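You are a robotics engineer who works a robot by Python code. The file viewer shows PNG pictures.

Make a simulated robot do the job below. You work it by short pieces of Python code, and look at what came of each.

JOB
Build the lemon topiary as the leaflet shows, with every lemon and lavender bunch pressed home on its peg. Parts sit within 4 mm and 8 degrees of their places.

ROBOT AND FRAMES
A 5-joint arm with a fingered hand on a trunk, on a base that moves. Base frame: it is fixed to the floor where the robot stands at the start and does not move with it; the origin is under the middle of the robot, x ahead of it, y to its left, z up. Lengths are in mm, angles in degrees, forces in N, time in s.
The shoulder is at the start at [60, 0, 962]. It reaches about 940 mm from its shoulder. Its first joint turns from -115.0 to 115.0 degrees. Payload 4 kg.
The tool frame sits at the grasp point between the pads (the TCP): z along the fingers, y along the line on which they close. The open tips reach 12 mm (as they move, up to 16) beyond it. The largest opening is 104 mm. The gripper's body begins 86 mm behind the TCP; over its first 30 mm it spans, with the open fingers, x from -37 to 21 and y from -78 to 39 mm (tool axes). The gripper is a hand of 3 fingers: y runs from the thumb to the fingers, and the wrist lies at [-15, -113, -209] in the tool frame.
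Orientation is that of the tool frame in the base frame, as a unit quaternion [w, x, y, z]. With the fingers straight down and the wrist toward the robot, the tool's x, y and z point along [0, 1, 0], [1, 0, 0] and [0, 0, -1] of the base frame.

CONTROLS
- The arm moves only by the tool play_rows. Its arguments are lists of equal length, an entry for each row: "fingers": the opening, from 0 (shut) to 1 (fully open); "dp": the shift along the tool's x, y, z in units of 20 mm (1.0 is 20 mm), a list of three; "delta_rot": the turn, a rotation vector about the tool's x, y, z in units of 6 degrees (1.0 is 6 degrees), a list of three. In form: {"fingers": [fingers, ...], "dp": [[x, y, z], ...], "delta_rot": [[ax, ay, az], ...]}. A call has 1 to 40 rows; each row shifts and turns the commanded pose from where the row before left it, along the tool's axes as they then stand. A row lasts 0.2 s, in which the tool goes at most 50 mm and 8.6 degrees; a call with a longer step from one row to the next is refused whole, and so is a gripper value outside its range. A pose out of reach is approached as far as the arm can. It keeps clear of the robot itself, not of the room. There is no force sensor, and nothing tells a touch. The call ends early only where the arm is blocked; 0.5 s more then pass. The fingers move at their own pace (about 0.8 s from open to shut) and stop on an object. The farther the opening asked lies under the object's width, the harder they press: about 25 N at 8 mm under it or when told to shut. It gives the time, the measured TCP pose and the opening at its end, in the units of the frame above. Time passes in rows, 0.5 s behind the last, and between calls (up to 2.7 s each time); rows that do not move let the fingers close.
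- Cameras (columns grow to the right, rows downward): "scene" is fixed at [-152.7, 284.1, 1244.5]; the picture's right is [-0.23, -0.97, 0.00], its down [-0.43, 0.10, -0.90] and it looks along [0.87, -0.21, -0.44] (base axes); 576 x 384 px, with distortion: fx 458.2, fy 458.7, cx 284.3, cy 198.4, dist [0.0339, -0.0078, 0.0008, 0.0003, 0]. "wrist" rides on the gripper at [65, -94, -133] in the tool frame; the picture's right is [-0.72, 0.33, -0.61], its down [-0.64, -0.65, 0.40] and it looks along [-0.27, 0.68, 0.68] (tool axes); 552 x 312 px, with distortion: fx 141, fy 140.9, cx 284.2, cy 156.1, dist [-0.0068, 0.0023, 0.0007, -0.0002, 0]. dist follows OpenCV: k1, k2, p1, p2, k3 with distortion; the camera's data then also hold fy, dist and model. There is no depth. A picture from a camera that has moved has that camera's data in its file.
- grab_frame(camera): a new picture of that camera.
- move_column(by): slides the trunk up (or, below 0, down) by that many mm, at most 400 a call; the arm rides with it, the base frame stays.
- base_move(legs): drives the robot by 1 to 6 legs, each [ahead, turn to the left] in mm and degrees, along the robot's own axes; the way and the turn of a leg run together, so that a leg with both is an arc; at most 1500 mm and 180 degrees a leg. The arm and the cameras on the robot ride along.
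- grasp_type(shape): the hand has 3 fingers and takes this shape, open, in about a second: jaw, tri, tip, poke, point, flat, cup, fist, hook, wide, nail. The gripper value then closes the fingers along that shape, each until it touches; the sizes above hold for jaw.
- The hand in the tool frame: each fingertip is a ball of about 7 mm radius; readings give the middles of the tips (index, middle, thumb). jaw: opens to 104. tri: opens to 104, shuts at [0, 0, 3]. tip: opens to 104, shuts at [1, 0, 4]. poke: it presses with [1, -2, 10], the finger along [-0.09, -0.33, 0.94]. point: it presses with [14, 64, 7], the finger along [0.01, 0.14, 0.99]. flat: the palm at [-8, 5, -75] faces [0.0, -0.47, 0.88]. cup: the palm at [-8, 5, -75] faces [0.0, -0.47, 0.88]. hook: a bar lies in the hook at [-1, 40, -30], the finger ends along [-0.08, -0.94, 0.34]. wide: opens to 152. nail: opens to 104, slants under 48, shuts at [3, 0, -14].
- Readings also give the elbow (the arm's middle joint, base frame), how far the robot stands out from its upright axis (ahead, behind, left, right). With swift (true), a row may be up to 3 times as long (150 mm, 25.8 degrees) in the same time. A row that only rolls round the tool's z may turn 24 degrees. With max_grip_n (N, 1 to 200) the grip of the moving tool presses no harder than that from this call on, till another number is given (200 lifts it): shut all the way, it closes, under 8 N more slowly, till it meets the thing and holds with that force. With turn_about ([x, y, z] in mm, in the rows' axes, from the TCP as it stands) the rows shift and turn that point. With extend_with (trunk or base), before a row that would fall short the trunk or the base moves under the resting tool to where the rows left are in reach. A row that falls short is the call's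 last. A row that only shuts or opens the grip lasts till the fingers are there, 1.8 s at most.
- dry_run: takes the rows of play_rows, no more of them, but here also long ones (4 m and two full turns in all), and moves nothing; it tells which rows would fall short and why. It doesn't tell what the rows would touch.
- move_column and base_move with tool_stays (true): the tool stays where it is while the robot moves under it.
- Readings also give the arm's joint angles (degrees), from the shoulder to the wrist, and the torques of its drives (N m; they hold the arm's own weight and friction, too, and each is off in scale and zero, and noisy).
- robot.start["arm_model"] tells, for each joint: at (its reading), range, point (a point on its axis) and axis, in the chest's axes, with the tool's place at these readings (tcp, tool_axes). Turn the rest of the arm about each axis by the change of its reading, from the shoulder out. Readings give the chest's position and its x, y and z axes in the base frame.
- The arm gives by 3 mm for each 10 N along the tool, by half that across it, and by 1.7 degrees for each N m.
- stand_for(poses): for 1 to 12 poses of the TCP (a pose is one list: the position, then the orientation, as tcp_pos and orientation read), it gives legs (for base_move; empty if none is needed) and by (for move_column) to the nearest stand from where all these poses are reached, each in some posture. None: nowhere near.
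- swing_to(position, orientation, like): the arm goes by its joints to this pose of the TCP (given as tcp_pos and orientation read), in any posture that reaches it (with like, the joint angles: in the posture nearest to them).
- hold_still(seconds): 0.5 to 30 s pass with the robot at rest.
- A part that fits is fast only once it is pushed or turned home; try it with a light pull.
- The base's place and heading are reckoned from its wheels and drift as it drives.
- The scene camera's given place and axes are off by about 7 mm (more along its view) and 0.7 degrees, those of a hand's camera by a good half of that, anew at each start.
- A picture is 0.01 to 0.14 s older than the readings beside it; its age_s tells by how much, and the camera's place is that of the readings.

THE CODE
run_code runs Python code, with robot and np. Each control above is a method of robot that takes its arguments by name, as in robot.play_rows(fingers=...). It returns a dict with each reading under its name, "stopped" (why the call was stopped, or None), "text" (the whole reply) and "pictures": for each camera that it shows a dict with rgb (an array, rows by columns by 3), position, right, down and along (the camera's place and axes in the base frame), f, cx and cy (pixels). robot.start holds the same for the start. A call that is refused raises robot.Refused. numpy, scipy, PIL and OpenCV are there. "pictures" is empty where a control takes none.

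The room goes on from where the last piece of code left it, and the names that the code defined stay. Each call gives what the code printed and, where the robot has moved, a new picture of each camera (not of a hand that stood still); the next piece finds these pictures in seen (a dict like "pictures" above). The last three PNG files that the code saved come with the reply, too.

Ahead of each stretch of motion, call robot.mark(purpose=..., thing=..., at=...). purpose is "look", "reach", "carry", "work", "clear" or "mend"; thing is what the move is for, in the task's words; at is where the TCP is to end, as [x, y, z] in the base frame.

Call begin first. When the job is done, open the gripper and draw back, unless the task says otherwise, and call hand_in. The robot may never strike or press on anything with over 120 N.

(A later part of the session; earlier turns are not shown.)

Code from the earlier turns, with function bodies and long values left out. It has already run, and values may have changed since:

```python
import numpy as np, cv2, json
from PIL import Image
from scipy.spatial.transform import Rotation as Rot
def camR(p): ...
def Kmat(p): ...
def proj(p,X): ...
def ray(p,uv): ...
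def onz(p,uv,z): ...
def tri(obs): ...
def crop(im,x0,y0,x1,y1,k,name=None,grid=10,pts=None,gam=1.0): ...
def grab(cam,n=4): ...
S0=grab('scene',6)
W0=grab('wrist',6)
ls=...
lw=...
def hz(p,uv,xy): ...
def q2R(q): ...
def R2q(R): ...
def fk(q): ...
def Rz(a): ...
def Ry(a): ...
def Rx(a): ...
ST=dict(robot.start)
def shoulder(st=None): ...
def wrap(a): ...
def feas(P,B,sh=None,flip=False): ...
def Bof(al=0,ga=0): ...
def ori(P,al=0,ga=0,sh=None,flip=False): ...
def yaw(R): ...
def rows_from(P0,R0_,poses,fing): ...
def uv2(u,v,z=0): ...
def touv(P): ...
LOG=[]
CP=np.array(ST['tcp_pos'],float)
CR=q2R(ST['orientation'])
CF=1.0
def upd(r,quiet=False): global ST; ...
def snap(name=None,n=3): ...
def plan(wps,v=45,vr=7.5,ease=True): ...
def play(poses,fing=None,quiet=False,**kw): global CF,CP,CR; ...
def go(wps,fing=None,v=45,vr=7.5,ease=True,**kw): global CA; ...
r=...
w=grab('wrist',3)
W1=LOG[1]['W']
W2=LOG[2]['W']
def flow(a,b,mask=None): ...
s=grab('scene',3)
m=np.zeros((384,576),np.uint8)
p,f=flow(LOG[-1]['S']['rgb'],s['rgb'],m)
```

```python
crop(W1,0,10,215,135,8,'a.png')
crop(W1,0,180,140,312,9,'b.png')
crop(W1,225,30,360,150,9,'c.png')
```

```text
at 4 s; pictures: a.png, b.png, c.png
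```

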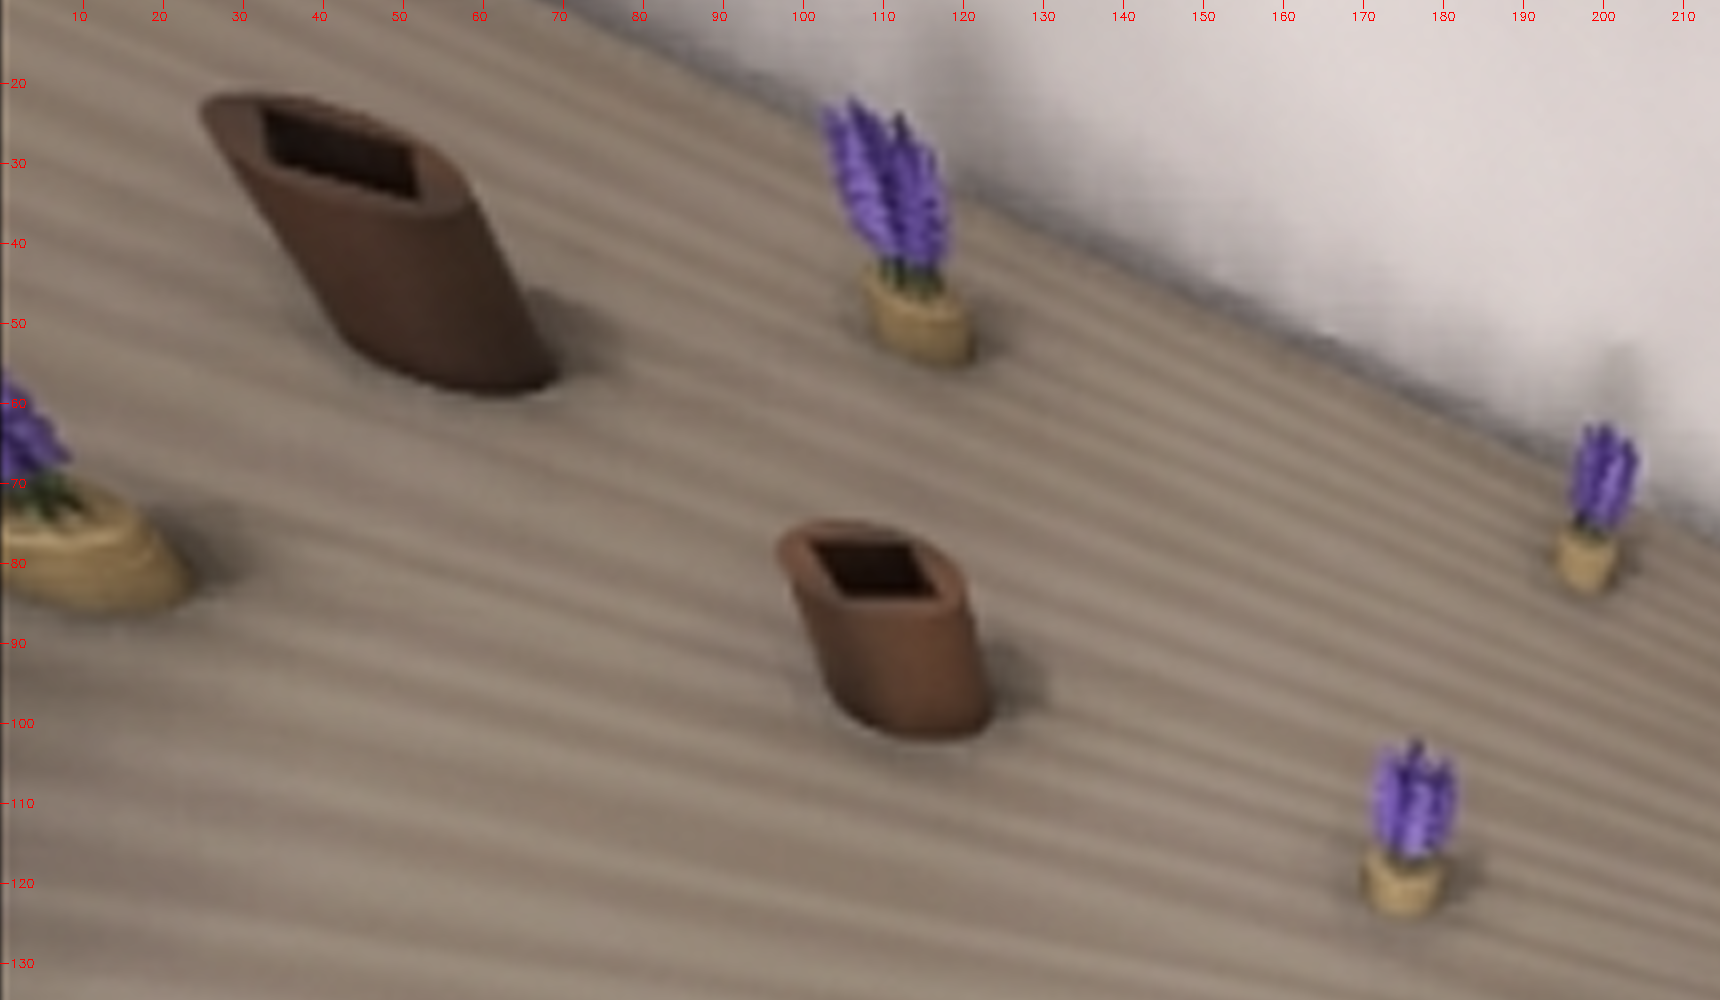

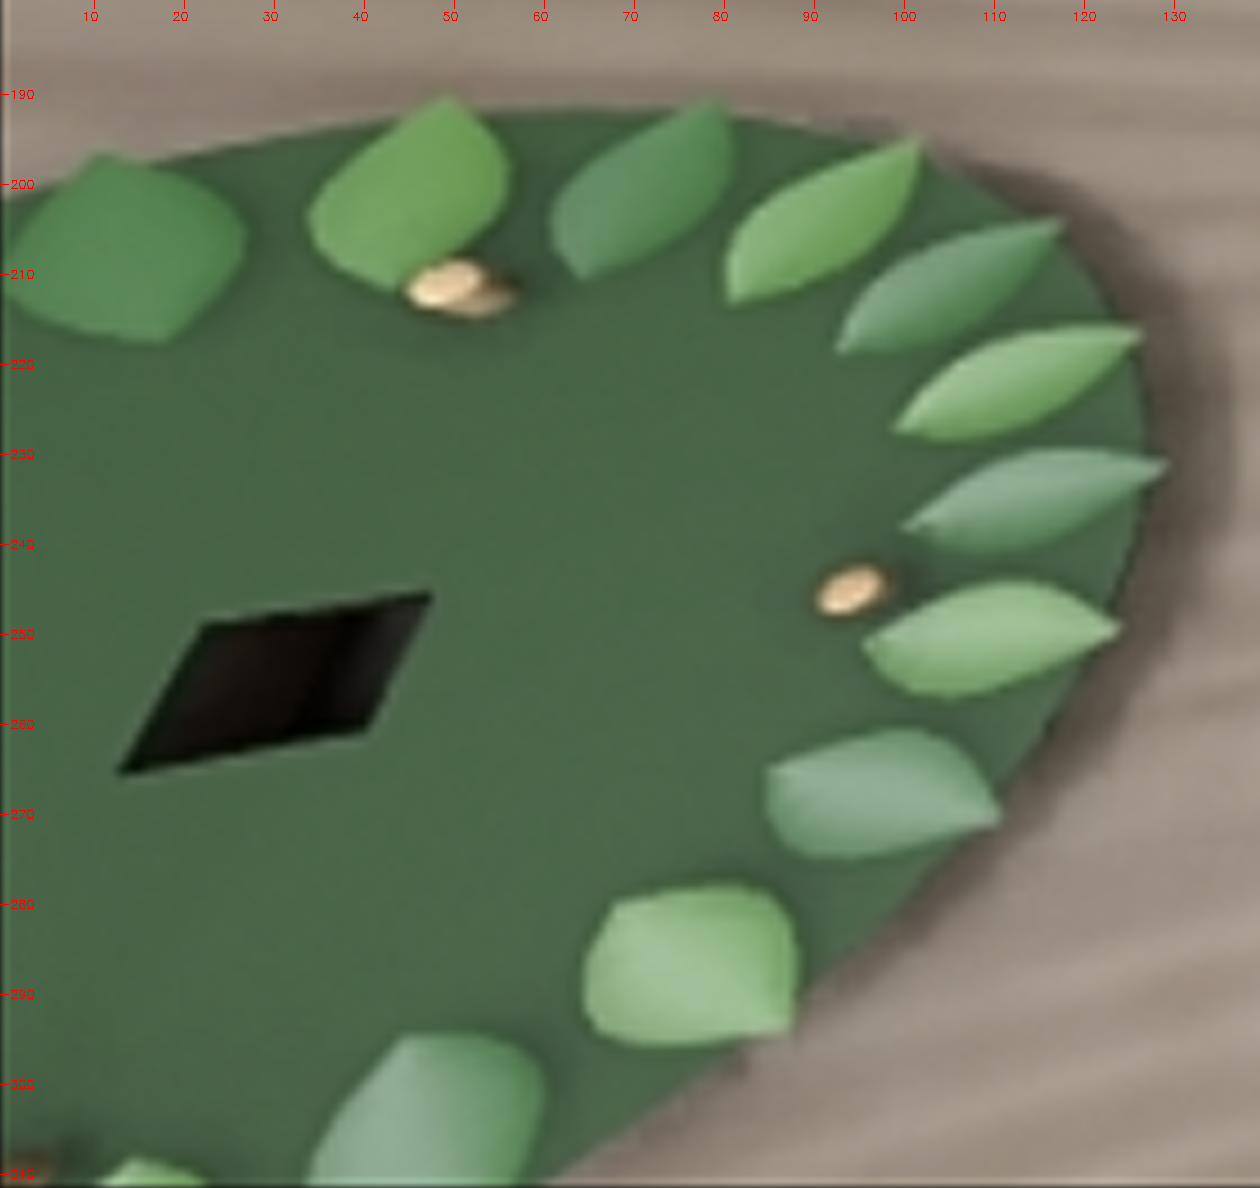

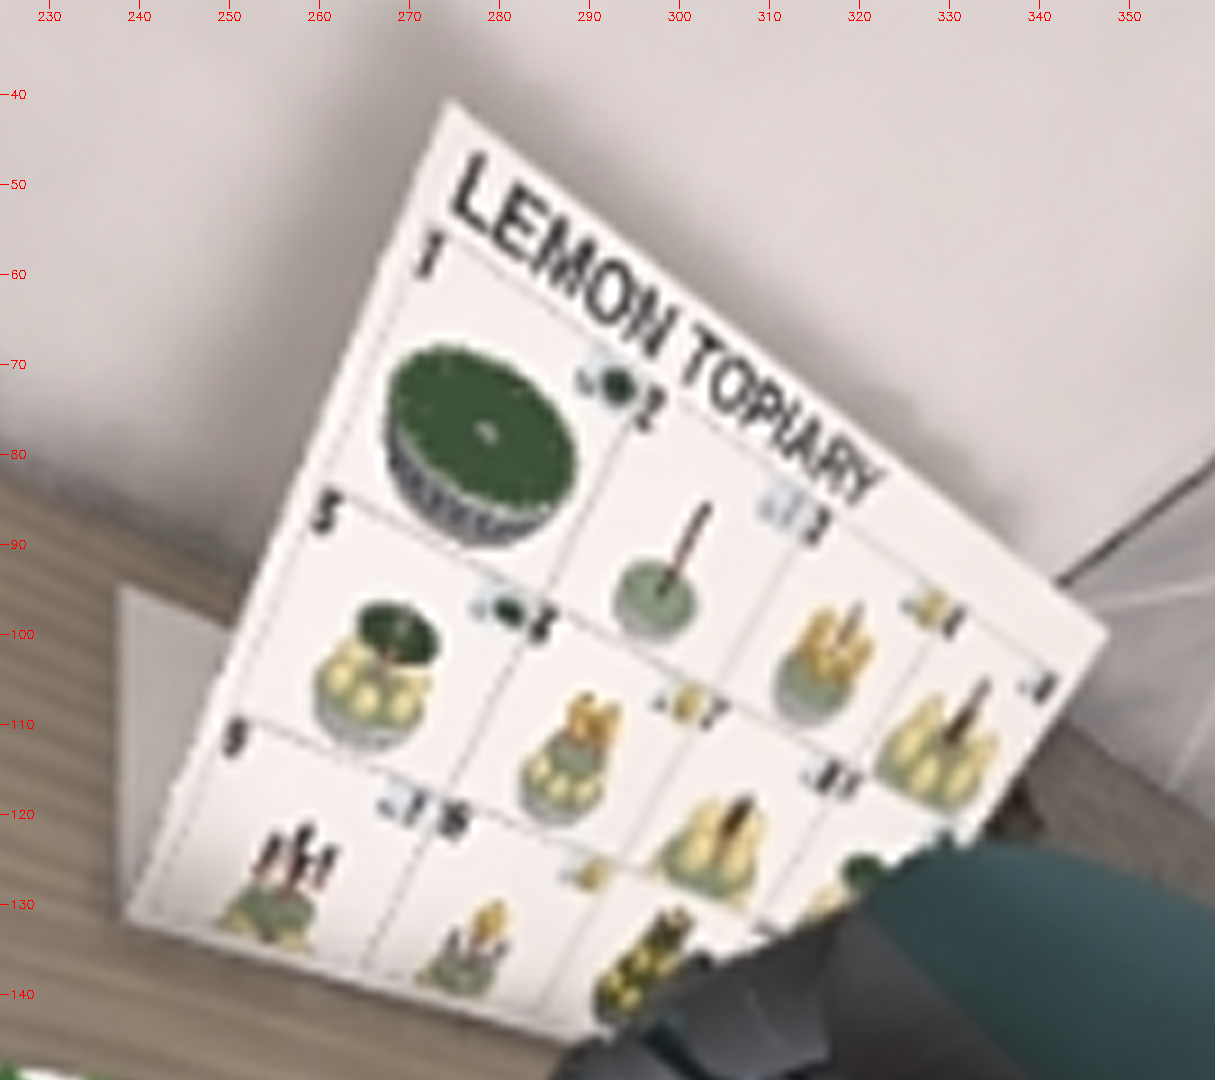

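```python
def T4(R,p):
    T=np.eye(4); T[:3,:3]=R; T[:3,3]=p; return T
def dT(x): return T4(cv2.Rodrigues(np.radians(np.array(x[3:6],float)))[0],x[:3])
def Tinv(T): return T4(T[:3,:3].T,-T[:3,:3].T@T[:3,3])
def ap(T,X): return np.array(X,float)@T[:3,:3].T+T[:3,3]
def Tcam(p): return T4(camR(p).T,p['position'])
def Ttcp(st): return T4(q2R(st['orientation']),st['tcp_pos'])
def Tmean(Ts): return T4(Rot.from_matrix([T[:3,:3] for T in Ts]).mean().as_matrix(),np.mean([T[:3,3] for T in Ts],0))
TTC=Tmean([Tinv(Ttcp(d['st']))@Tcam(d['W']) for d in LOG])
def Tread(i):
    d=LOG[i]
    if 'T' not in d: d['T']=Tmean([Ttcp(d['st']),Tcam(d['W'])@Tinv(TTC)])
    return d['T']
PAR={}; PRI={}; FAC={}
def par(n,v,s=None,force=False):
    if n in PAR and not force: return
    PAR[n]=np.array(v,float).ravel().copy(); PRI[n]=(PAR[n].copy(),np.ones(PAR[n].size)*(1e3 if s is None else np.array(s,float)))
par('wc',np.zeros(6),[3,3,3,.4,.4,.4]); par('sc',np.zeros(6),[5,5,7,.6,.6,.6]); par('b0',np.zeros(3),1e-3); par('s0',np.zeros(6),1e-3)
def Tb(k,P=PAR):
    x=P['b%d'%k]; c,s=np.cos(np.radians(x[2])),np.sin(np.radians(x[2])); R=np.array([[c,-s,0],[s,c,0],[0,0,1]]); o=np.array([700.,0,0])
    return T4(R,o-R@o+[x[0],x[1],0])
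def Ttool(i,P=PAR): return Tb(LOG[i]['stand'],P)@Tread(i)@dT(P['n%d'%i])
def cam_names(i,c):
    par('n%d'%i,np.zeros(6),[.3,.3,.3,.07,.07,.07]); k=LOG[i]['stand']
    return ['wc','n%d'%i,'b%d'%k] if c=='W' else ['sc','b%d'%k,'s%d'%k]
def camT(i,c,P=PAR):
    if c=='W': return Ttool(i,P)@TTC@dT(P['wc'])
    d=LOG[i]
    if 'TS' not in d: d['TS']=Tcam(d['S'])
    return Tb(d['stand'],P)@d['TS']@dT(P['s%d'%d['stand']])@dT(P['sc'])
def cam(i,c):
    i=i%len(LOG); cam_names(i,c); T=camT(i,c); p=dict(LOG[i][c]); p.update(position=T[:3,3],right=T[:3,0],down=T[:3,1],along=T[:3,2]); return p
def projT(p,T,X):
    c=(np.atleast_2d(X)-T[:3,3])@T[:3,:3]
    x=c[:,0]/c[:,2]; y=c[:,1]/c[:,2]; k1,k2,p1,p2,k3=p['dist']; r2=x*x+y*y; d=1+k1*r2+k2*r2**2
    return np.c_[(x*d+2*p1*x*y+p2*(r2+2*x*x))*p['f']+p['cx'],(y*d+p1*(r2+2*y*y)+2*p2*x*y)*p['fy']+p['cy']]
def obs(key,i,c,names,fn,uv,sig=.4,nrm=None):
    """fn(P,campos)->Nx3 world points; uv Nx2; nrm: Nx2 normals for edge points"""
    i=i%len(LOG); uv=np.atleast_2d(np.array(uv,float)); p=LOG[i][c]
    def f(P):
        T=camT(i,c,P); e=projT(p,T,fn(P,T[:3,3]))-uv
        return (e.ravel() if nrm is None else (e*nrm).sum(1))/sig
    FAC[(key,i,c)]=(list(dict.fromkeys(cam_names(i,c)+names)),f,sig)
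def solve(free=None,it=6,keys=None,verbose=True):
    F={k:v for k,v in FAC.items() if (keys is None or keys(k)) and (free is None or set(v[0])&set(free))}
    names=[n for n in PAR if (free is None or n in free) and any(n in v[0] for v in F.values())]
    off={};N=0
    for n in names: off[n]=N; N+=PAR[n].size
    for t in range(it):
        H=np.zeros((N,N)); g=np.zeros(N)
        for n in names:
            m,s=PRI[n]; ix=np.arange(off[n],off[n]+m.size); H[ix,ix]+=1/s**2; g[ix]+=(PAR[n]-m)/s**2
        for k,(ns,f,sig) in F.items():
            r=f(PAR); w=1/(1+(r/2.5)**2) if t>0 or it<4 else 1/np.sqrt(1+(r/2.5)**2); J=[];ix=[]
            for n in ns:
                if n not in off: continue
                for j in range(PAR[n].size):
                    if PRI[n][1][j]<2e-3: continue
                    PAR[n][j]+=1e-3; J.append((f(PAR)-r)/1e-3); PAR[n][j]-=1e-3; ix.append(off[n]+j)
            if not ix: continue
            J=np.array(J).T; H[np.ix_(ix,ix)]+=J.T@(J*w[:,None]); g[ix]+=J.T@(w*r)
        dx=-np.linalg.solve(H,g)
        for n in names: PAR[n]+=dx[off[n]:off[n]+PAR[n].size]
        if np.abs(dx).max()<.01: break
    C=np.linalg.inv(H); global SD
    for n in names: SD[n]=np.sqrt(np.diag(C))[off[n]:off[n]+PAR[n].size]
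    if verbose:
        rr=np.concatenate([v[1](PAR) for v in F.values()]); print('solved',N,'params, rms',rr.std().round(2),'n',len(rr))
SD={}
def show(*ns):
    for n in ns: print(n,PAR[n].round(2).tolist(),'+-',SD.get(n,np.zeros(1)).round(2).tolist())
def resid(sel=lambda k:True):
    for k,(ns,f,sig) in FAC.items():
        if sel(k): r=f(PAR)*sig; print(k,len(r),'rms %.2f'%np.sqrt((r**2).mean()),'max %.2f'%np.abs(r).max())
def polar(c,r,a,z): 
    a=np.radians(np.atleast_1d(a)); return np.c_[c[0]+r*np.cos(a),c[1]+r*np.sin(a),np.ones(len(a))*z]
def sq(c,h,yw,z): return polar(c,h*2**.5,yw+np.array([45,135,225,315]),z)
def auto(key,i,c,names,fn,uv,sig=.4):
    """picks are matched to the nearest model points"""
    p=cam(i,c); m=proj(p,fn(PAR,p['position'])); uv=np.atleast_2d(np.array(uv,float))
    ix=[int(np.argmin(np.linalg.norm(m-u,axis=1))) for u in uv]
    assert len(set(ix))==len(ix),(key,i,c,ix)
    obs(key,i,c,names,lambda P,cp:fn(P,cp)[ix],uv,sig)
def free_pt(name,lst,sig=.5):
    X,_=tri([(cam(i,c),np.array(u)) for i,c,u in lst]); par(name,X)
    for i,c,u in lst: obs(name,i,c,[name],lambda P,cp:P[name][None],u,sig)
LOG[0]['S']=S0; LOG[0]['W']=W0
par('bowl',[704,8,32,810]); par('bowlg',[78,12.5,9])   # x y yaw z ; peg ring, peg height, hole half
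bpeg=lambda P,cp=None: polar(P['bowl'],P['bowlg'][0],P['bowl'][2]-30+60*np.arange(6),P['bowl'][3]+P['bowlg'][1])
bhole=lambda P,cp=None: sq(P['bowl'],P['bowlg'][2],P['bowl'][2],P['bowl'][3])
nb=['bowl','bowlg']
auto('bpeg',0,'S',nb,bpeg,[(280.4,188),(304.3,178),(338,181.8),(351.3,196.2),(327.8,207.7),(290.2,202.9)])
auto('bpeg',0,'W',nb,bpeg,[(42.7,112.8),(8.3,161.8)])
auto('bpeg',1,'W',nb,bpeg,[(215.6,159.6),(245.8,163.5),(259.8,188.4),(247.3,216),(211.8,220.2),(193.6,186.9)])
auto('bpeg',2,'W',nb,bpeg,[(265.2,254.8),(303,235.5),(310.3,265.3),(298.1,297),(272.6,295)])
obs('bc',0,'S',nb,lambda P,cp:P['bowl'][[0,1,3]],(314.8,197.1),.3)
obs('bc',1,'W',nb,lambda P,cp:P['bowl'][[0,1,3]],(229.35,188.9),.3)
obs('bc',2,'W',nb,lambda P,cp:P['bowl'][[0,1,3]],(287.1,259.9),.3)
auto('bhole',1,'W',nb,bhole,[(225.8,185.3),(233,185.5),(233.1,192.4),(225.5,192.4)])
par('big',[514,171,32,772]); par('bigg',[52,12.5,9])
gpeg=lambda P,cp=None: polar(P['big'],P['bigg'][0],P['big'][2]+90*np.arange(4),P['big'][3]+P['bigg'][1])
ghole=lambda P,cp=None: sq(P['big'],P['bigg'][2],P['big'][2],P['big'][3]); ng=['big','bigg']
auto('gpeg',0,'S',ng,gpeg,[(238.5,252),(279.2,252.2),(279.3,276.3),(234.8,276.1)])
auto('gpeg',1,'W',ng,gpeg,[(49,211),(94,245.2)])
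auto('gpeg',2,'W',ng,gpeg,[(126,290.7),(182.6,255.8),(195.7,294.9)])
auto('ghole',0,'S',ng,ghole,[(251.3,270),(257.8,274.5),(265,270),(258.5,265.9)],.5)
auto('ghole',1,'W',ng,ghole,[(22,248.9),(47.9,245.3),(40.4,260.9),(12.3,265.9)])
auto('ghole',2,'W',ng,ghole,[(162,283.9),(172.8,284.2),(166.4,298.2),(154.6,297.9)])
par('trunk',[608,407,32,979.5]); par('trunkg',[8,13])
ttop=lambda P,cp=None: sq(P['trunk'],P['trunkg'][0],P['trunk'][2],P['trunk'][3])
tpeg=lambda P,cp=None: np.array([[P['trunk'][0],P['trunk'][1],P['trunk'][3]+P['trunkg'][1]]]); nt=['trunk','trunkg']
auto('ttop',0,'S',nt,ttop,[(97,154.3),(110.3,154.3),(105.5,151.5)],.5)
obs('tpeg',0,'S',nt,tpeg,(102.2,145.9),.4); obs('tpeg',2,'W',nt,tpeg,(141.7,90.3),.4)
print(proj(cam(2,'W'),ttop(PAR)))
obs('ttop',2,'W',nt,lambda P,cp:ttop(P)[[1,2,3]],[(130.3,98.1),(144.4,106),(154.6,99.4)])
par('hold',[608,408,32,777,30,10])
htop=lambda P,cp=None: sq(P['hold'],P['hold'][4],P['hold'][2],P['hold'][3])
par('zt',[738]); hbot=lambda P,cp=None: sq(P['hold'],P['hold'][4],P['hold'][2],P['zt'][0])
auto('htop',0,'S',['hold'],htop,[(97.3,258.3),(113.7,271.3),(144.3,258.3),(127.5,245.6)])
auto('htop',2,'W',['hold'],htop,[(119.9,164.9),(154.1,178),(171.9,156)])
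auto('hbot',0,'S',['hold','zt'],hbot,[(101,276),(117,289.7),(146.8,275.8)],.6)
auto('hbot',2,'W',['hold','zt'],hbot,[(123.6,171.8),(154.6,182.3)],.6)
for n,x in(('slA',[783,350,32,788]),('slB',[798,475,32,788])): par(n,x)
par('slg',[9])
def shole(n): return lambda P,cp=None: sq(P[n],P['slg'][0],P[n][2],P[n][3])
free_pt('slAc',[(0,'S',(154.6,207.1)),(1,'W',(108.9,80.6)),(2,'W',(230.6,149.8))],.3)
free_pt('slBc',[(0,'S',(94.4,210.5)),(1,'W',(42.4,28.7)),(2,'W',(210.1,115))],.3)
free_pt('lf1',[(0,'S',(220.2,76.7)),(1,'W',(274.3,40.3))]); free_pt('lf2',[(0,'S',(326.1,59.3)),(1,'W',(347.8,99.8))])
free_pt('lf3',[(0,'S',(260.6,187)),(1,'W',(238.2,131.3))]); free_pt('lf4',[(0,'S',(215.6,168)),(1,'W',(237.7,94.4))]); free_pt('lf5',[(0,'S',(357,149.5)),(0,'W',(210.7,66))])
free_pt('sl1',[(0,'S',(412.7,228.3)),(0,'W',(155.5,196.5))])
for j,(a,b) in enumerate(zip(ls,lw)): free_pt('lt%d'%j,[(0,'S',a),(0,'W',b)],.7)
free_pt('lavA',[(0,'S',(208.5,210.2)),(1,'W',(175.2,120)),(2,'W',(255,178.2))],.5)
free_pt('lavB',[(0,'S',(175,182)),(1,'W',(198,79.6)),(2,'W',(274.7,143.3))],.5)
free_pt('lavC',[(1,'W',(9,78.5)),(2,'W',(184.2,143.8))],.8)
free_pt('lavD',[(1,'W',(114.7,49.7)),(2,'W',(233.8,121.6))],.5)
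solve(it=10); show(*[n for n in PAR]); resid(lambda k:not k[0].startswith('lt'))
```

```text
Traceback (most recent call last):
  File "code15", line 108, in <module>
    auto('ghole',1,'W',ng,ghole,[(22,248.9),(47.9,245.3),(40.4,260.9),(12.3,265.9)])
    ~~~~^^^^^^^^^^^^^^^^^^^^^^^^^^^^^^^^^^^^^^^^^^^^^^^^^^^^^^^^^^^^^^^^^^^^^^^^^^^^
  File "code15", line 83, in auto
    assert len(set(ix))==len(ix),(key,i,c,ix)
           ^^^^^^^^^^^^^^^^^^^^^
AssertionError: ('ghole', 1, 'W', [1, 2, 1, 1])
at 4 s; pictures: none, as the robot has not moved
```

```python
from scipy.optimize import linear_sum_assignment
def auto(key,i,c,names,fn,uv,sig=.4):
    p=cam(i,c); m=proj(p,fn(PAR,p['position'])); uv=np.atleast_2d(np.array(uv,float))
    ix=linear_sum_assignment(((uv[:,None]-m[None])**2).sum(2))[1]
    obs(key,i,c,names,lambda P,cp:fn(P,cp)[ix],uv,sig)
auto('ghole',1,'W',ng,ghole,[(22,248.9),(47.9,245.3),(40.4,260.9),(12.3,265.9)])
auto('ghole',2,'W',ng,ghole,[(162,283.9),(172.8,284.2),(166.4,298.2),(154.6,297.9)])
par('trunk',[608,407,32,979.5]); par('trunkg',[8,13])
ttop=lambda P,cp=None: sq(P['trunk'],P['trunkg'][0],P['trunk'][2],P['trunk'][3])
tpeg=lambda P,cp=None: np.array([[P['trunk'][0],P['trunk'][1],P['trunk'][3]+P['trunkg'][1]]]); nt=['trunk','trunkg']
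auto('ttop',0,'S',nt,ttop,[(97,154.3),(110.3,154.3),(105.5,151.5)],.5)
obs('tpeg',0,'S',nt,tpeg,(102.2,145.9),.4); obs('tpeg',2,'W',nt,tpeg,(141.7,90.3),.4)
print(proj(cam(2,'W'),ttop(PAR)))
obs('ttop',2,'W',nt,lambda P,cp:ttop(P)[[1,2,3]],[(130.3,98.1),(144.4,106),(154.6,99.4)])
par('hold',[608,408,32,777,30,10])
htop=lambda P,cp=None: sq(P['hold'],P['hold'][4],P['hold'][2],P['hold'][3])
par('zt',[738]); hbot=lambda P,cp=None: sq(P['hold'],P['hold'][4],P['hold'][2],P['zt'][0])
auto('htop',0,'S',['hold'],htop,[(97.3,258.3),(113.7,271.3),(144.3,258.3),(127.5,245.6)])
auto('htop',2,'W',['hold'],htop,[(119.9,164.9),(154.1,178),(171.9,156)])
auto('hbot',0,'S',['hold','zt'],hbot,[(101,276),(117,289.7),(146.8,275.8)],.6)
auto('hbot',2,'W',['hold','zt'],hbot,[(123.6,171.8),(154.6,182.3)],.6)
for n,x in(('slA',[783,350,32,788]),('slB',[798,475,32,788])): par(n,x)
par('slg',[9])
def shole(n): return lambda P,cp=None: sq(P[n],P['slg'][0],P[n][2],P[n][3])
free_pt('slAc',[(0,'S',(154.6,207.1)),(1,'W',(108.9,80.6)),(2,'W',(230.6,149.8))],.3)
free_pt('slBc',[(0,'S',(94.4,210.5)),(1,'W',(42.4,28.7)),(2,'W',(210.1,115))],.3)
free_pt('lf1',[(0,'S',(220.2,76.7)),(1,'W',(274.3,40.3))]); free_pt('lf2',[(0,'S',(326.1,59.3)),(1,'W',(347.8,99.8))])
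free_pt('lf3',[(0,'S',(260.6,187)),(1,'W',(238.2,131.3))]); free_pt('lf4',[(0,'S',(215.6,168)),(1,'W',(237.7,94.4))]); free_pt('lf5',[(0,'S',(357,149.5)),(0,'W',(210.7,66))])
free_pt('sl1',[(0,'S',(412.7,228.3)),(0,'W',(155.5,196.5))])
for j,(a,b) in enumerate(zip(ls,lw)): free_pt('lt%d'%j,[(0,'S',a),(0,'W',b)],.7)
free_pt('lavA',[(0,'S',(208.5,210.2)),(1,'W',(175.2,120)),(2,'W',(255,178.2))],.5)
free_pt('lavB',[(0,'S',(175,182)),(1,'W',(198,79.6)),(2,'W',(274.7,143.3))],.5)
free_pt('lavC',[(1,'W',(9,78.5)),(2,'W',(184.2,143.8))],.8)
free_pt('lavD',[(1,'W',(114.7,49.7)),(2,'W',(233.8,121.6))],.5)
solve(it=10); show(*[n for n in PAR]); resid(lambda k:not k[0].startswith('lt'))
```

```text
[[155.3  81.7]
 [146.1  87.6]
 [160.7  96. ]
 [168.8  89.9]]
solved 135 params, rms 0.45 n 234
wc [2.51, 1.04, 0.09, -0.28, 0.03, -0.12] +- [2.34, 2.58, 2.67, 0.2, 0.19, 0.18]
sc [5.6, 2.62, 4.44, -0.1, 0.28, -0.7] +- [2.3, 3.17, 2.57, 0.17, 0.23, 0.17]
b0 [0.0, 0.0, 0.0] +- [0.0, 0.0, 0.0]
s0 [0.0, 0.0, 0.0, 0.0, 0.0, 0.0] +- [0.0, 0.0, 0.0, 0.0, 0.0, 0.0]
bowl [694.0, 1.52, 31.92, 811.11] +- [3.54, 2.57, 0.27, 3.32]
bowlg [77.14, 12.3, 8.73] +- [0.49, 0.63, 0.35]
n0 [0.16, 0.0, -0.01, 0.0, 0.03, -0.01] +- [0.29, 0.29, 0.3, 0.07, 0.07, 0.07]
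n1 [-0.37, -0.22, 0.06, 0.01, -0.04, 0.09] +- [0.26, 0.26, 0.29, 0.06, 0.06, 0.06]
n2 [0.18, 0.22, -0.07, -0.0, 0.01, -0.08] +- [0.29, 0.28, 0.29, 0.06, 0.06, 0.06]
big [497.94, 162.39, 32.14, 780.31] +- [2.58, 2.05, 0.3, 3.4]
bigg [51.53, 13.09, 8.73] +- [0.35, 0.56, 0.1]
trunk [588.19, 393.68, 30.61, 976.7] +- [3.18, 3.07, 1.55, 2.95]
trunkg [7.43, 14.13] +- [0.16, 0.57]
hold [587.29, 394.03, 32.36, 780.45, 29.04, 10.0] +- [3.39, 3.08, 0.47, 3.51, 0.26, 1000.0]
zt [742.03] +- [3.71]
slA [783.0, 350.0, 32.0, 788.0] +- [0.0]
slB [798.0, 475.0, 32.0, 788.0] +- [0.0]
slg [9.0] +- [0.0]
slAc [757.88, 337.44, 790.91] +- [4.22, 3.41, 3.56]
slBc [768.39, 458.63, 790.78] +- [4.47, 3.89, 3.62]
lf1 [1033.68, 157.2, 1004.12] +- [8.19, 4.08, 3.7]
lf2 [1287.25, -207.11, 996.15] +- [57.44, 20.37, 11.39]
lf3 [912.43, 79.27, 744.19] +- [6.48, 3.65, 4.68]
lf4 [1070.16, 179.2, 742.32] +- [8.58, 4.33, 5.16]
lf5 [1133.17, -274.58, 742.93] +- [9.41, 5.05, 5.24]
sl1 [629.85, -205.25, 744.76] +- [3.55, 2.68, 3.9]
lt0 [819.29, -126.56, 816.21] +- [4.94, 3.25, 3.95]
lt1 [863.39, -197.86, 816.29] +- [5.81, 3.58, 4.29]
lt2 [909.04, -268.84, 816.37] +- [7.07, 4.17, 4.76]
lt3 [746.72, -171.4, 816.15] +- [4.43, 3.03, 3.96]
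lt4 [792.8, -242.92, 815.43] +- [5.29, 3.49, 4.32]
lt5 [836.61, -313.25, 816.21] +- [6.44, 4.22, 4.79]
lt6 [878.84, -383.64, 816.13] +- [7.98, 5.37, 5.39]
lt7 [675.96, -216.19, 817.06] +- [3.95, 2.89, 3.95]
lt8 [721.61, -288.41, 815.15] +- [4.73, 3.46, 4.3]
lt9 [763.89, -357.89, 816.42] +- [5.71, 4.29, 4.72]
lt10 [806.59, -426.32, 817.48] +- [6.99, 5.46, 5.22]
lavA [798.11, 222.09, 749.44] +- [4.66, 3.32, 4.02]
lavB [980.42, 293.07, 747.61] +- [6.47, 4.18, 4.46]
lavC [676.68, 417.57, 746.78] +- [4.27, 5.3, 6.13]
lavD [862.37, 439.27, 749.34] +- [6.05, 5.53, 5.76]
('bpeg', 0, 'S') 12 rms 0.18 max 0.38
('bpeg', 0, 'W') 4 rms 0.16 max 0.23
('bpeg', 1, 'W') 12 rms 0.23 max 0.50
('bpeg', 2, 'W') 10 rms 0.29 max 0.49
('bc', 0, 'S') 2 rms 0.08 max 0.08
('bc', 1, 'W') 2 rms 0.16 max 0.20
('bc', 2, 'W') 2 rms 0.07 max 0.10
('bhole', 1, 'W') 8 rms 0.19 max 0.32
('gpeg', 0, 'S') 8 rms 0.06 max 0.13
('gpeg', 1, 'W') 4 rms 0.08 max 0.11
('gpeg', 2, 'W') 6 rms 0.11 max 0.24
('ghole', 0, 'S') 8 rms 0.19 max 0.34
('ghole', 1, 'W') 8 rms 0.13 max 0.20
('ghole', 2, 'W') 8 rms 0.24 max 0.53
('ttop', 0, 'S') 6 rms 0.32 max 0.56
('tpeg', 0, 'S') 2 rms 0.02 max 0.02
('tpeg', 2, 'W') 2 rms 0.08 max 0.12
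('ttop', 2, 'W') 6 rms 0.33 max 0.57
('htop', 0, 'S') 8 rms 0.20 max 0.25
('htop', 2, 'W') 6 rms 0.29 max 0.53
('hbot', 0, 'S') 6 rms 0.13 max 0.22
('hbot', 2, 'W') 4 rms 0.26 max 0.48
('slAc', 0, 'S') 2 rms 0.04 max 0.04
('slAc', 1, 'W') 2 rms 0.05 max 0.06
('slAc', 2, 'W') 2 rms 0.12 max 0.15
('slBc', 0, 'S') 2 rms 0.11 max 0.15
('slBc', 1, 'W') 2 rms 0.08 max 0.10
('slBc', 2, 'W') 2 rms 0.54 max 0.77
('lf1', 0, 'S') 2 rms 0.06 max 0.08
('lf1', 1, 'W') 2 rms 0.06 max 0.08
('lf2', 0, 'S') 2 rms 0.22 max 0.29
('lf2', 1, 'W') 2 rms 0.35 max 0.43
('lf3', 0, 'S') 2 rms 0.09 max 0.12
('lf3', 1, 'W') 2 rms 0.12 max 0.16
('lf4', 0, 'S') 2 rms 0.07 max 0.08
('lf4', 1, 'W') 2 rms 0.09 max 0.13
('lf5', 0, 'S') 2 rms 0.11 max 0.11
('lf5', 0, 'W') 2 rms 0.11 max 0.15
('sl1', 0, 'S') 2 rms 0.24 max 0.32
('sl1', 0, 'W') 2 rms 0.22 max 0.25
('lavA', 0, 'S') 2 rms 0.29 max 0.30
('lavA', 1, 'W') 2 rms 0.35 max 0.44
('lavA', 2, 'W') 2 rms 0.25 max 0.35
('lavB', 0, 'S') 2 rms 0.15 max 0.17
('lavB', 1, 'W') 2 rms 0.20 max 0.29
('lavB', 2, 'W') 2 rms 0.07 max 0.08
('lavC', 1, 'W') 2 rms 0.13 max 0.17
('lavC', 2, 'W') 2 rms 0.20 max 0.21
('lavD', 1, 'W') 2 rms 0.04 max 0.05
('lavD', 2, 'W') 2 rms 0.06 max 0.07
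at 4 s; pictures: none, as the robot has not moved
```

```python
def sph_sil(C,r,cp,n=40):
    d=C-cp; L=np.linalg.norm(d); d=d/L; a=np.cross(d,[0.1,0.2,1]); a/=np.linalg.norm(a); b=np.cross(d,a)
    t=np.arange(n)*2*np.pi/n; rr=r*np.sqrt(1-(r/L)**2)
    return C-d*r*r/L+rr*(np.outer(np.cos(t),a)+np.outer(np.sin(t),b))
def tips_px(i,c):
    p=cam(i,c); return np.vstack([proj(p,sph_sil(ap(Ttool(i),t),7,p['position'])) for t in LOG[i]['st']['fingertips']])
a=crop(LOG[2]['W'],240,130,320,245,10,pts=tips_px(2,'W'),gam=.7); b=crop(LOG[0]['W'],235,135,315,250,10,pts=tips_px(0,'W'),gam=.7)
Image.fromarray(np.hstack([a,b])).save('a.png')
a=crop(LOG[2]['S'],175,0,275,125,8,pts=tips_px(2,'S'),gam=.7); b=crop(LOG[1]['S'],300,0,400,125,8,pts=tips_px(1,'S'),gam=.7)
Image.fromarray(np.hstack([a,b])).save('b.png')
```

```text
at 4 s; pictures: a.png, b.png
```

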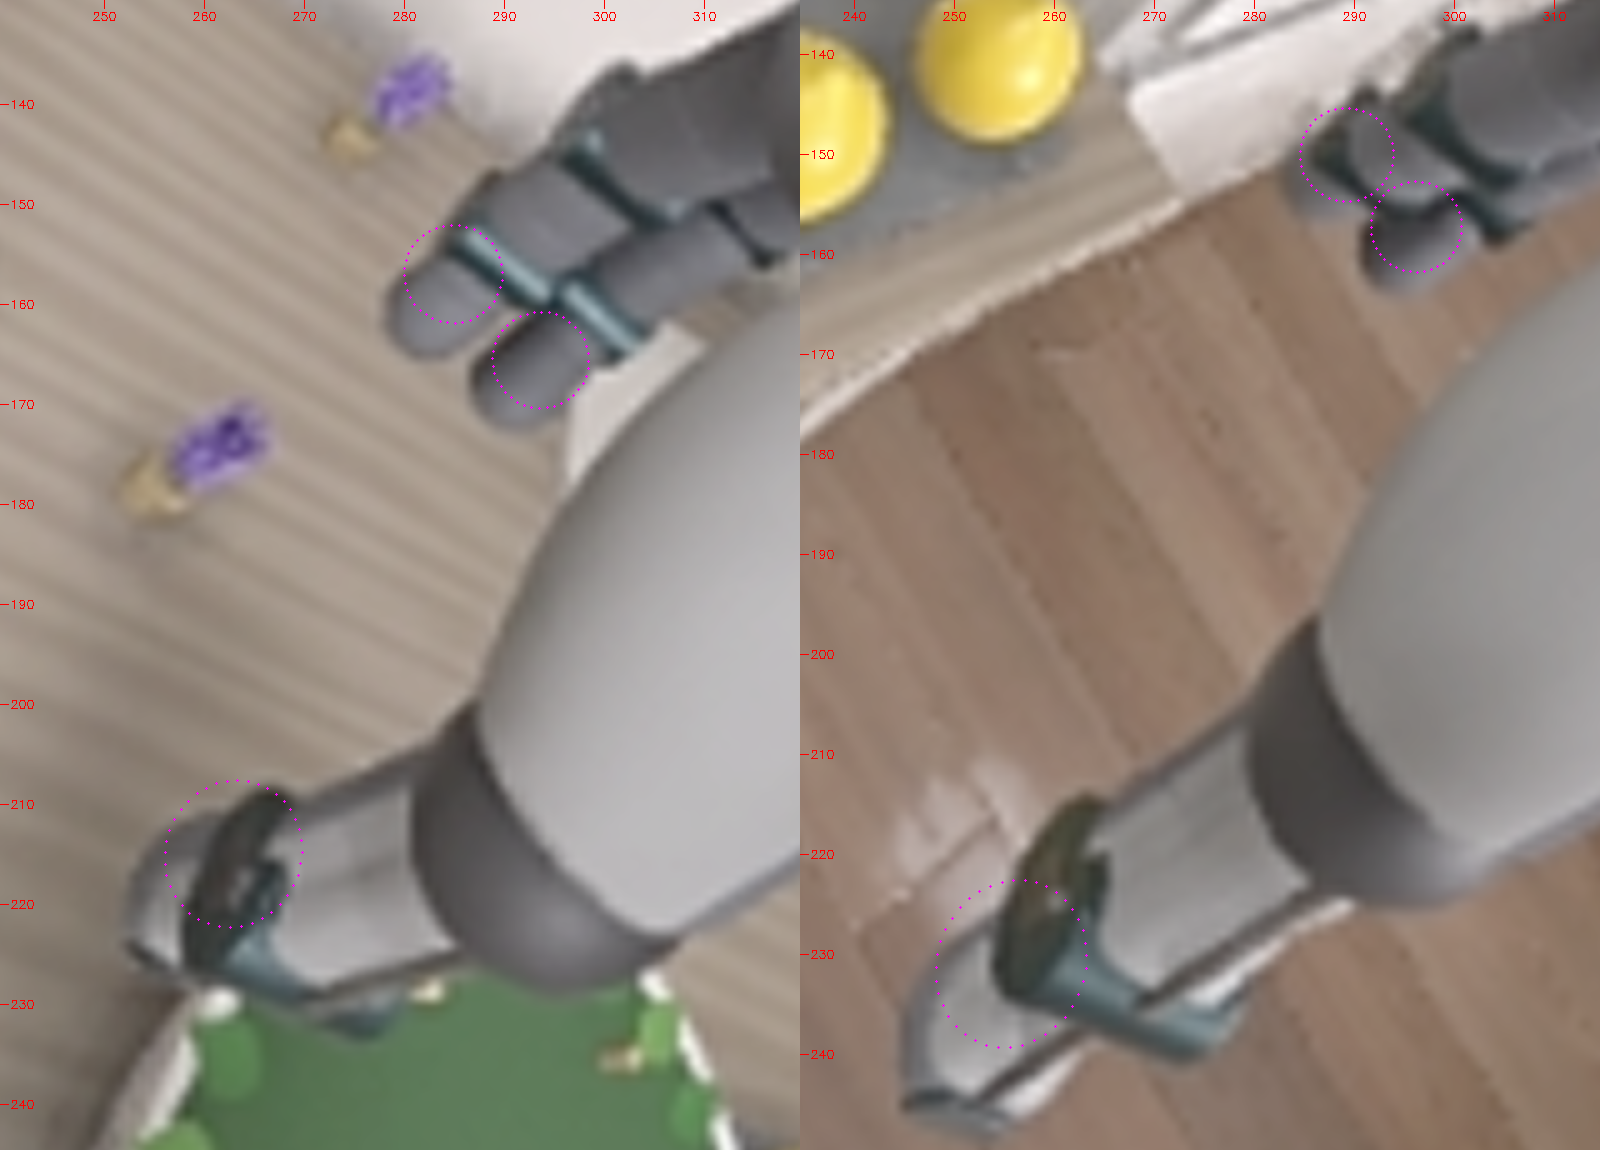

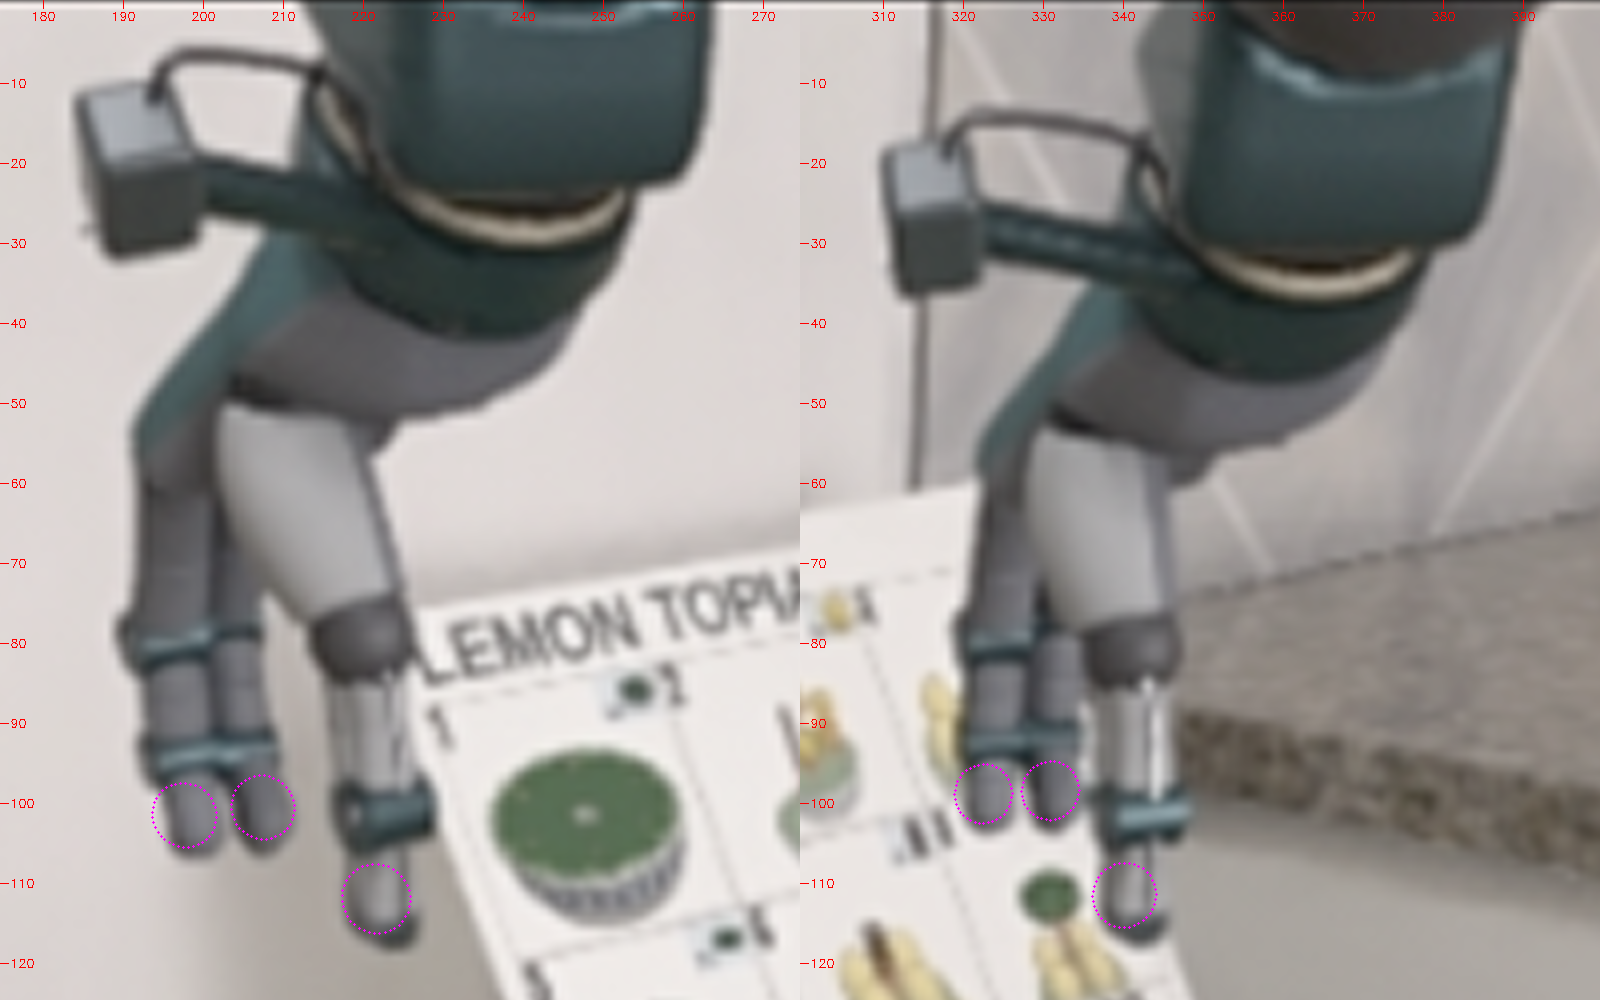

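```python
par('tipo',[0,-.5,1.5],[.7,2,2.5])
def tipobs(i,c,uv,sig=.5):
    ft=np.array(LOG[i]['st']['fingertips'])[:2]
    obs('tips',i,c,['tipo','n%d'%(i%len(LOG))],lambda P,cp:ap(Ttool(i%len(LOG),P),ft+P['tipo']),uv,sig)
def tipobs(i,c,uv,sig=.5):
    i=i%len(LOG); ft=np.array(LOG[i]['st']['fingertips'])[:2]
    obs('tips',i,c,['tipo','n%d'%i],lambda P,cp:ap(Ttool(i,P),ft+P['tipo']),uv,sig)
tipobs(2,'W',[(282.6,160.7),(291.5,167.7)]); tipobs(0,'W',[(287.3,152.2),(295,159.5)])
tipobs(2,'S',[(198.4,102.8),(207.3,102.5)]); tipobs(1,'S',[(323,100.2),(331.2,99.7)])
solve(); show('wc','sc','tipo','trunk','hold','bowl','bowlg','zt')
tr=PAR['trunk']; R=ori([tr[0],tr[1],950])
G=np.array([tr[0],tr[1],0])+R@[1.5,0,0]
robot.mark(purpose='reach',thing='trunk',at=[float(G[0]),float(G[1]),950])
r=go([((G[0]+8,G[1]-45,1032),0,0),((G[0],G[1],1015),0,0)],fing=0.5)
d=snap('above trunk')
p=cam(-1,'W'); crop(p,190,130,330,270,8,'a.png',pts=proj(p,np.vstack([ttop(PAR),tpeg(PAR),htop(PAR)])),gam=.8)
p=cam(-1,'S'); crop(p,50,80,170,200,8,'b.png',pts=np.vstack([proj(p,np.vstack([ttop(PAR),tpeg(PAR)])),tips_px(len(LOG)-1,'S')]),gam=.8)
```

```text
solved 138 params, rms 0.5 n 250
wc [3.54, -0.78, 1.32, -0.3, 0.03, -0.11] +- [1.37, 1.41, 1.71, 0.15, 0.17, 0.1]
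sc [5.01, 2.03, 3.74, -0.11, 0.28, -0.64] +- [1.98, 2.82, 1.87, 0.16, 0.14, 0.12]
tipo [0.01, -1.46, 2.04] +- [0.68, 1.74, 1.86]
trunk [590.52, 394.76, 30.56, 976.83] +- [1.77, 1.38, 1.53, 2.06]
hold [589.69, 395.28, 32.33, 779.8, 29.14, 10.0] +- [1.99, 1.42, 0.42, 2.38, 0.22, 1000.0]
bowl [696.81, 1.26, 31.89, 810.1] +- [2.0, 0.96, 0.17, 2.2]
bowlg [77.45, 12.34, 8.77] +- [0.35, 0.63, 0.35]
zt [741.25] +- [2.54]
t 6.1 stop None tcp [ 590.8  395.8 1017.4] err [ 1.2 -0.2  2.4] rot err [-0.1, 0.05, -0.13] w 52.0 q [-35.4, 28.1, 0.0, 70.6, 0.0, 44.4, 0.1] chest [0.7, 0.8, 961.5]
at 6 s; pictures: scene, wrist, a.png, b.png
```

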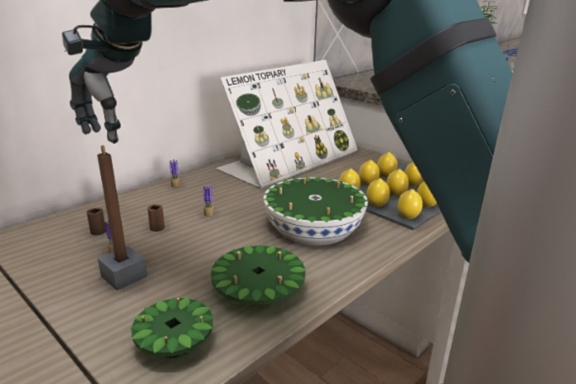

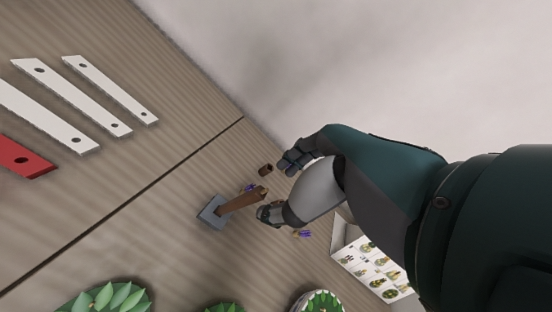

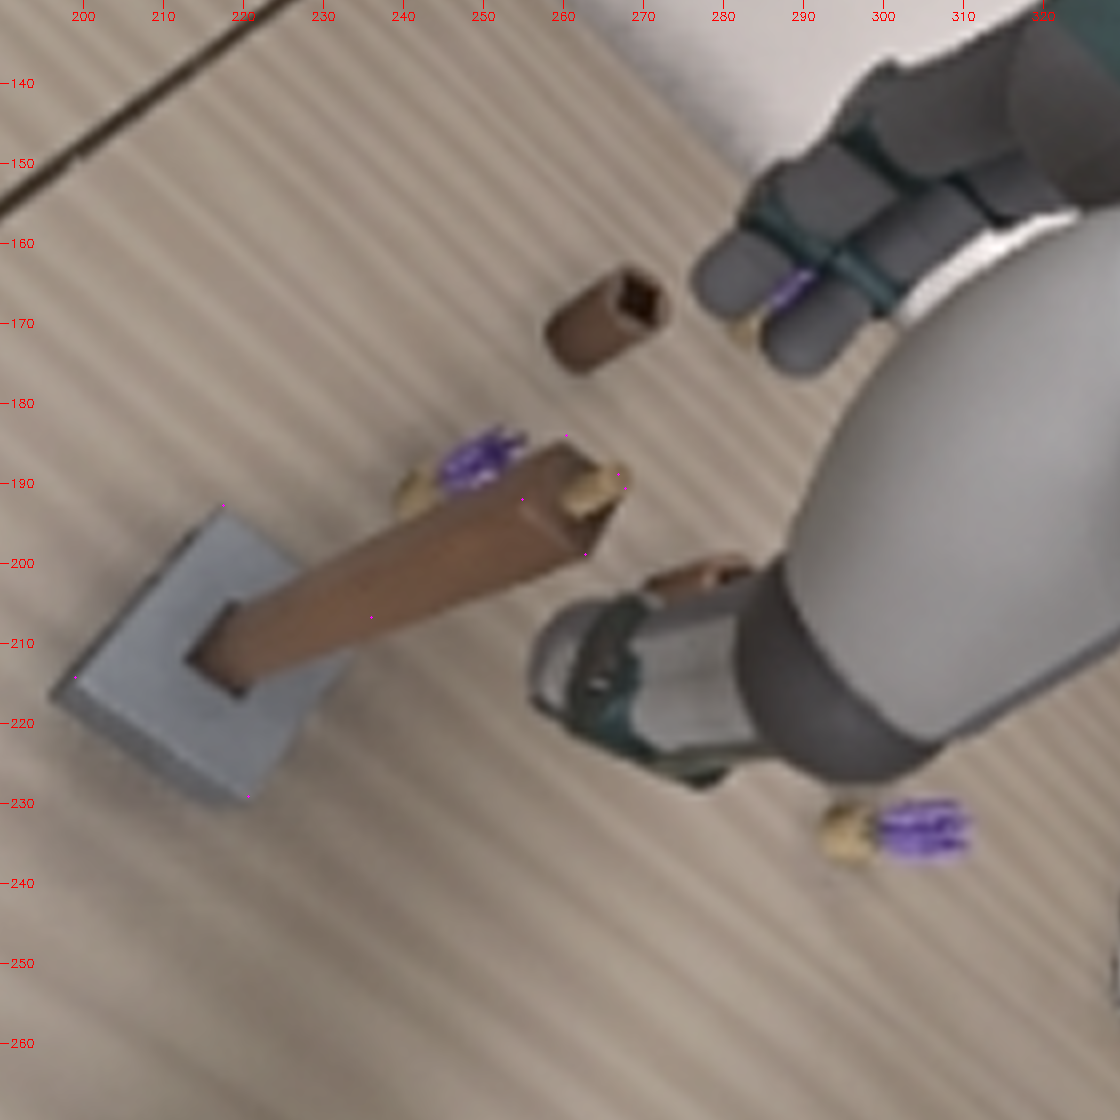

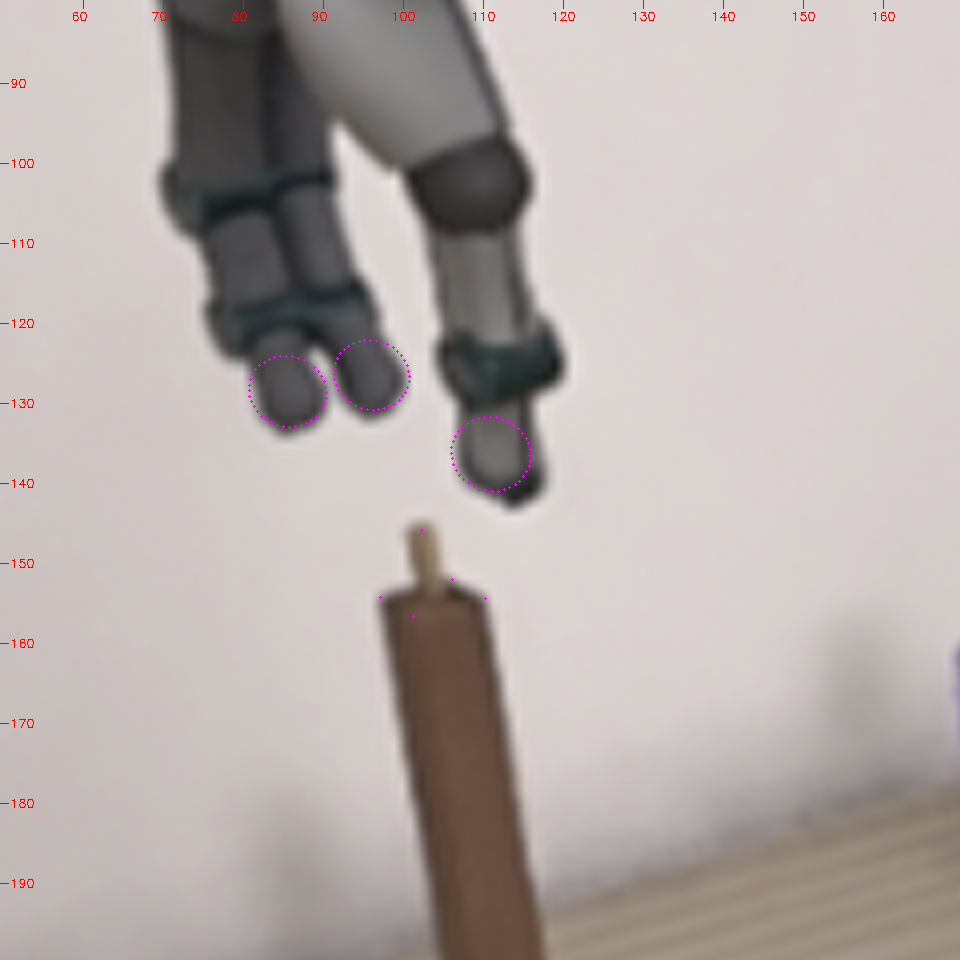

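```python
auto('ttop',3,'W',nt,ttop,[(260.2,184.4),(254.6,192.3),(263,199.3)],.4); obs('tpeg',3,'W',nt,tpeg,(265.8,189.8),.5)
auto('htop',3,'W',['hold'],htop,[(217.6,192.7),(198.8,214.6),(220.9,229.6)])
tipobs(3,'W',[(281,164.7),(289.6,171.9)]); tipobs(3,'S',[(85.7,129.4),(95.9,127.6)])
obs('slBc',3,'W',['slBc'],lambda P,cp:P['slBc'][None],(269.6,166.9),.3)
obs('lavA',3,'W',['lavA'],lambda P,cp:P['lavA'][None],(295.6,233.7),.5)
obs('lavC',3,'W',['lavC'],lambda P,cp:P['lavC'][None],(242,191.5),.8)
solve(); show('wc','sc','tipo','trunk','trunkg','hold','bowl','bowlg','zt')
tr=PAR['trunk']; R=ori([tr[0],tr[1],950])
G=np.array([tr[0],tr[1],tr[3]-26])+R@[2,0,0]; print(G)
E=Tread(3)[:3,3]-CP; print(E)
r=go([(G-E*[1,1,0],0,0)],fing=0.36,v=25)
d=snap('at trunk')
print('trunk in tool',ap(Tinv(Ttool(4)),tr[[0,1,3]]),ST['fingertips'])
p=cam(-1,'W'); crop(p,190,130,330,270,8,'a.png',pts=proj(p,np.vstack([ttop(PAR),tpeg(PAR),htop(PAR)])),gam=.8)
p=cam(-1,'S'); crop(p,50,100,170,220,8,'b.png',pts=np.vstack([proj(p,np.vstack([ttop(PAR),tpeg(PAR)])),tips_px(len(LOG)-1,'S')]),gam=.8)
```

```text
solved 144 params, rms 0.52 n 278
wc [3.6, -0.79, 1.44, -0.32, 0.01, -0.14] +- [1.35, 1.38, 1.65, 0.14, 0.15, 0.09]
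sc [4.94, 2.07, 4.72, -0.1, 0.3, -0.65] +- [1.77, 2.57, 1.48, 0.14, 0.13, 0.1]
tipo [-0.02, -1.46, 1.97] +- [0.67, 1.7, 1.85]
trunk [590.28, 394.26, 30.85, 976.86] +- [1.58, 1.15, 1.2, 1.96]
trunkg [7.44, 13.82] +- [0.13, 0.53]
hold [589.5, 394.61, 32.37, 780.07, 29.18, 10.0] +- [1.74, 1.24, 0.36, 2.2, 0.2, 1000.0]
bowl [696.58, 1.13, 31.89, 810.35] +- [1.9, 0.88, 0.17, 2.15]
bowlg [77.38, 12.33, 8.76] +- [0.33, 0.63, 0.35]
zt [741.54] +- [2.34]
[589.1 395.9 950.9]
[ 0.9 -1.   3. ]
t 7.4 stop None tcp [590.  396.9 949.8] err [ 1.8  0.  -1.1] rot err [-0.05, 0.15, -0.1] w 37.2 q [-35.5, 29.9, 0.0, 78.8, 0.0, 34.4, 0.2] chest [0.9, 0.8, 961.5]
Traceback (most recent call last):
  File "code19", line 14, in <module>
    print('trunk in tool',ap(Tinv(Ttool(4)),tr[[0,1,3]]),ST['fingertips'])
                                  ~~~~~^^^
  File "code15", line 23, in Ttool
    def Ttool(i,P=PAR): return Tb(LOG[i]['stand'],P)@Tread(i)@dT(P['n%d'%i])
                                                                 ~^^^^^^^^^
KeyError: 'n4'
at 7 s; pictures: scene, wrist
```

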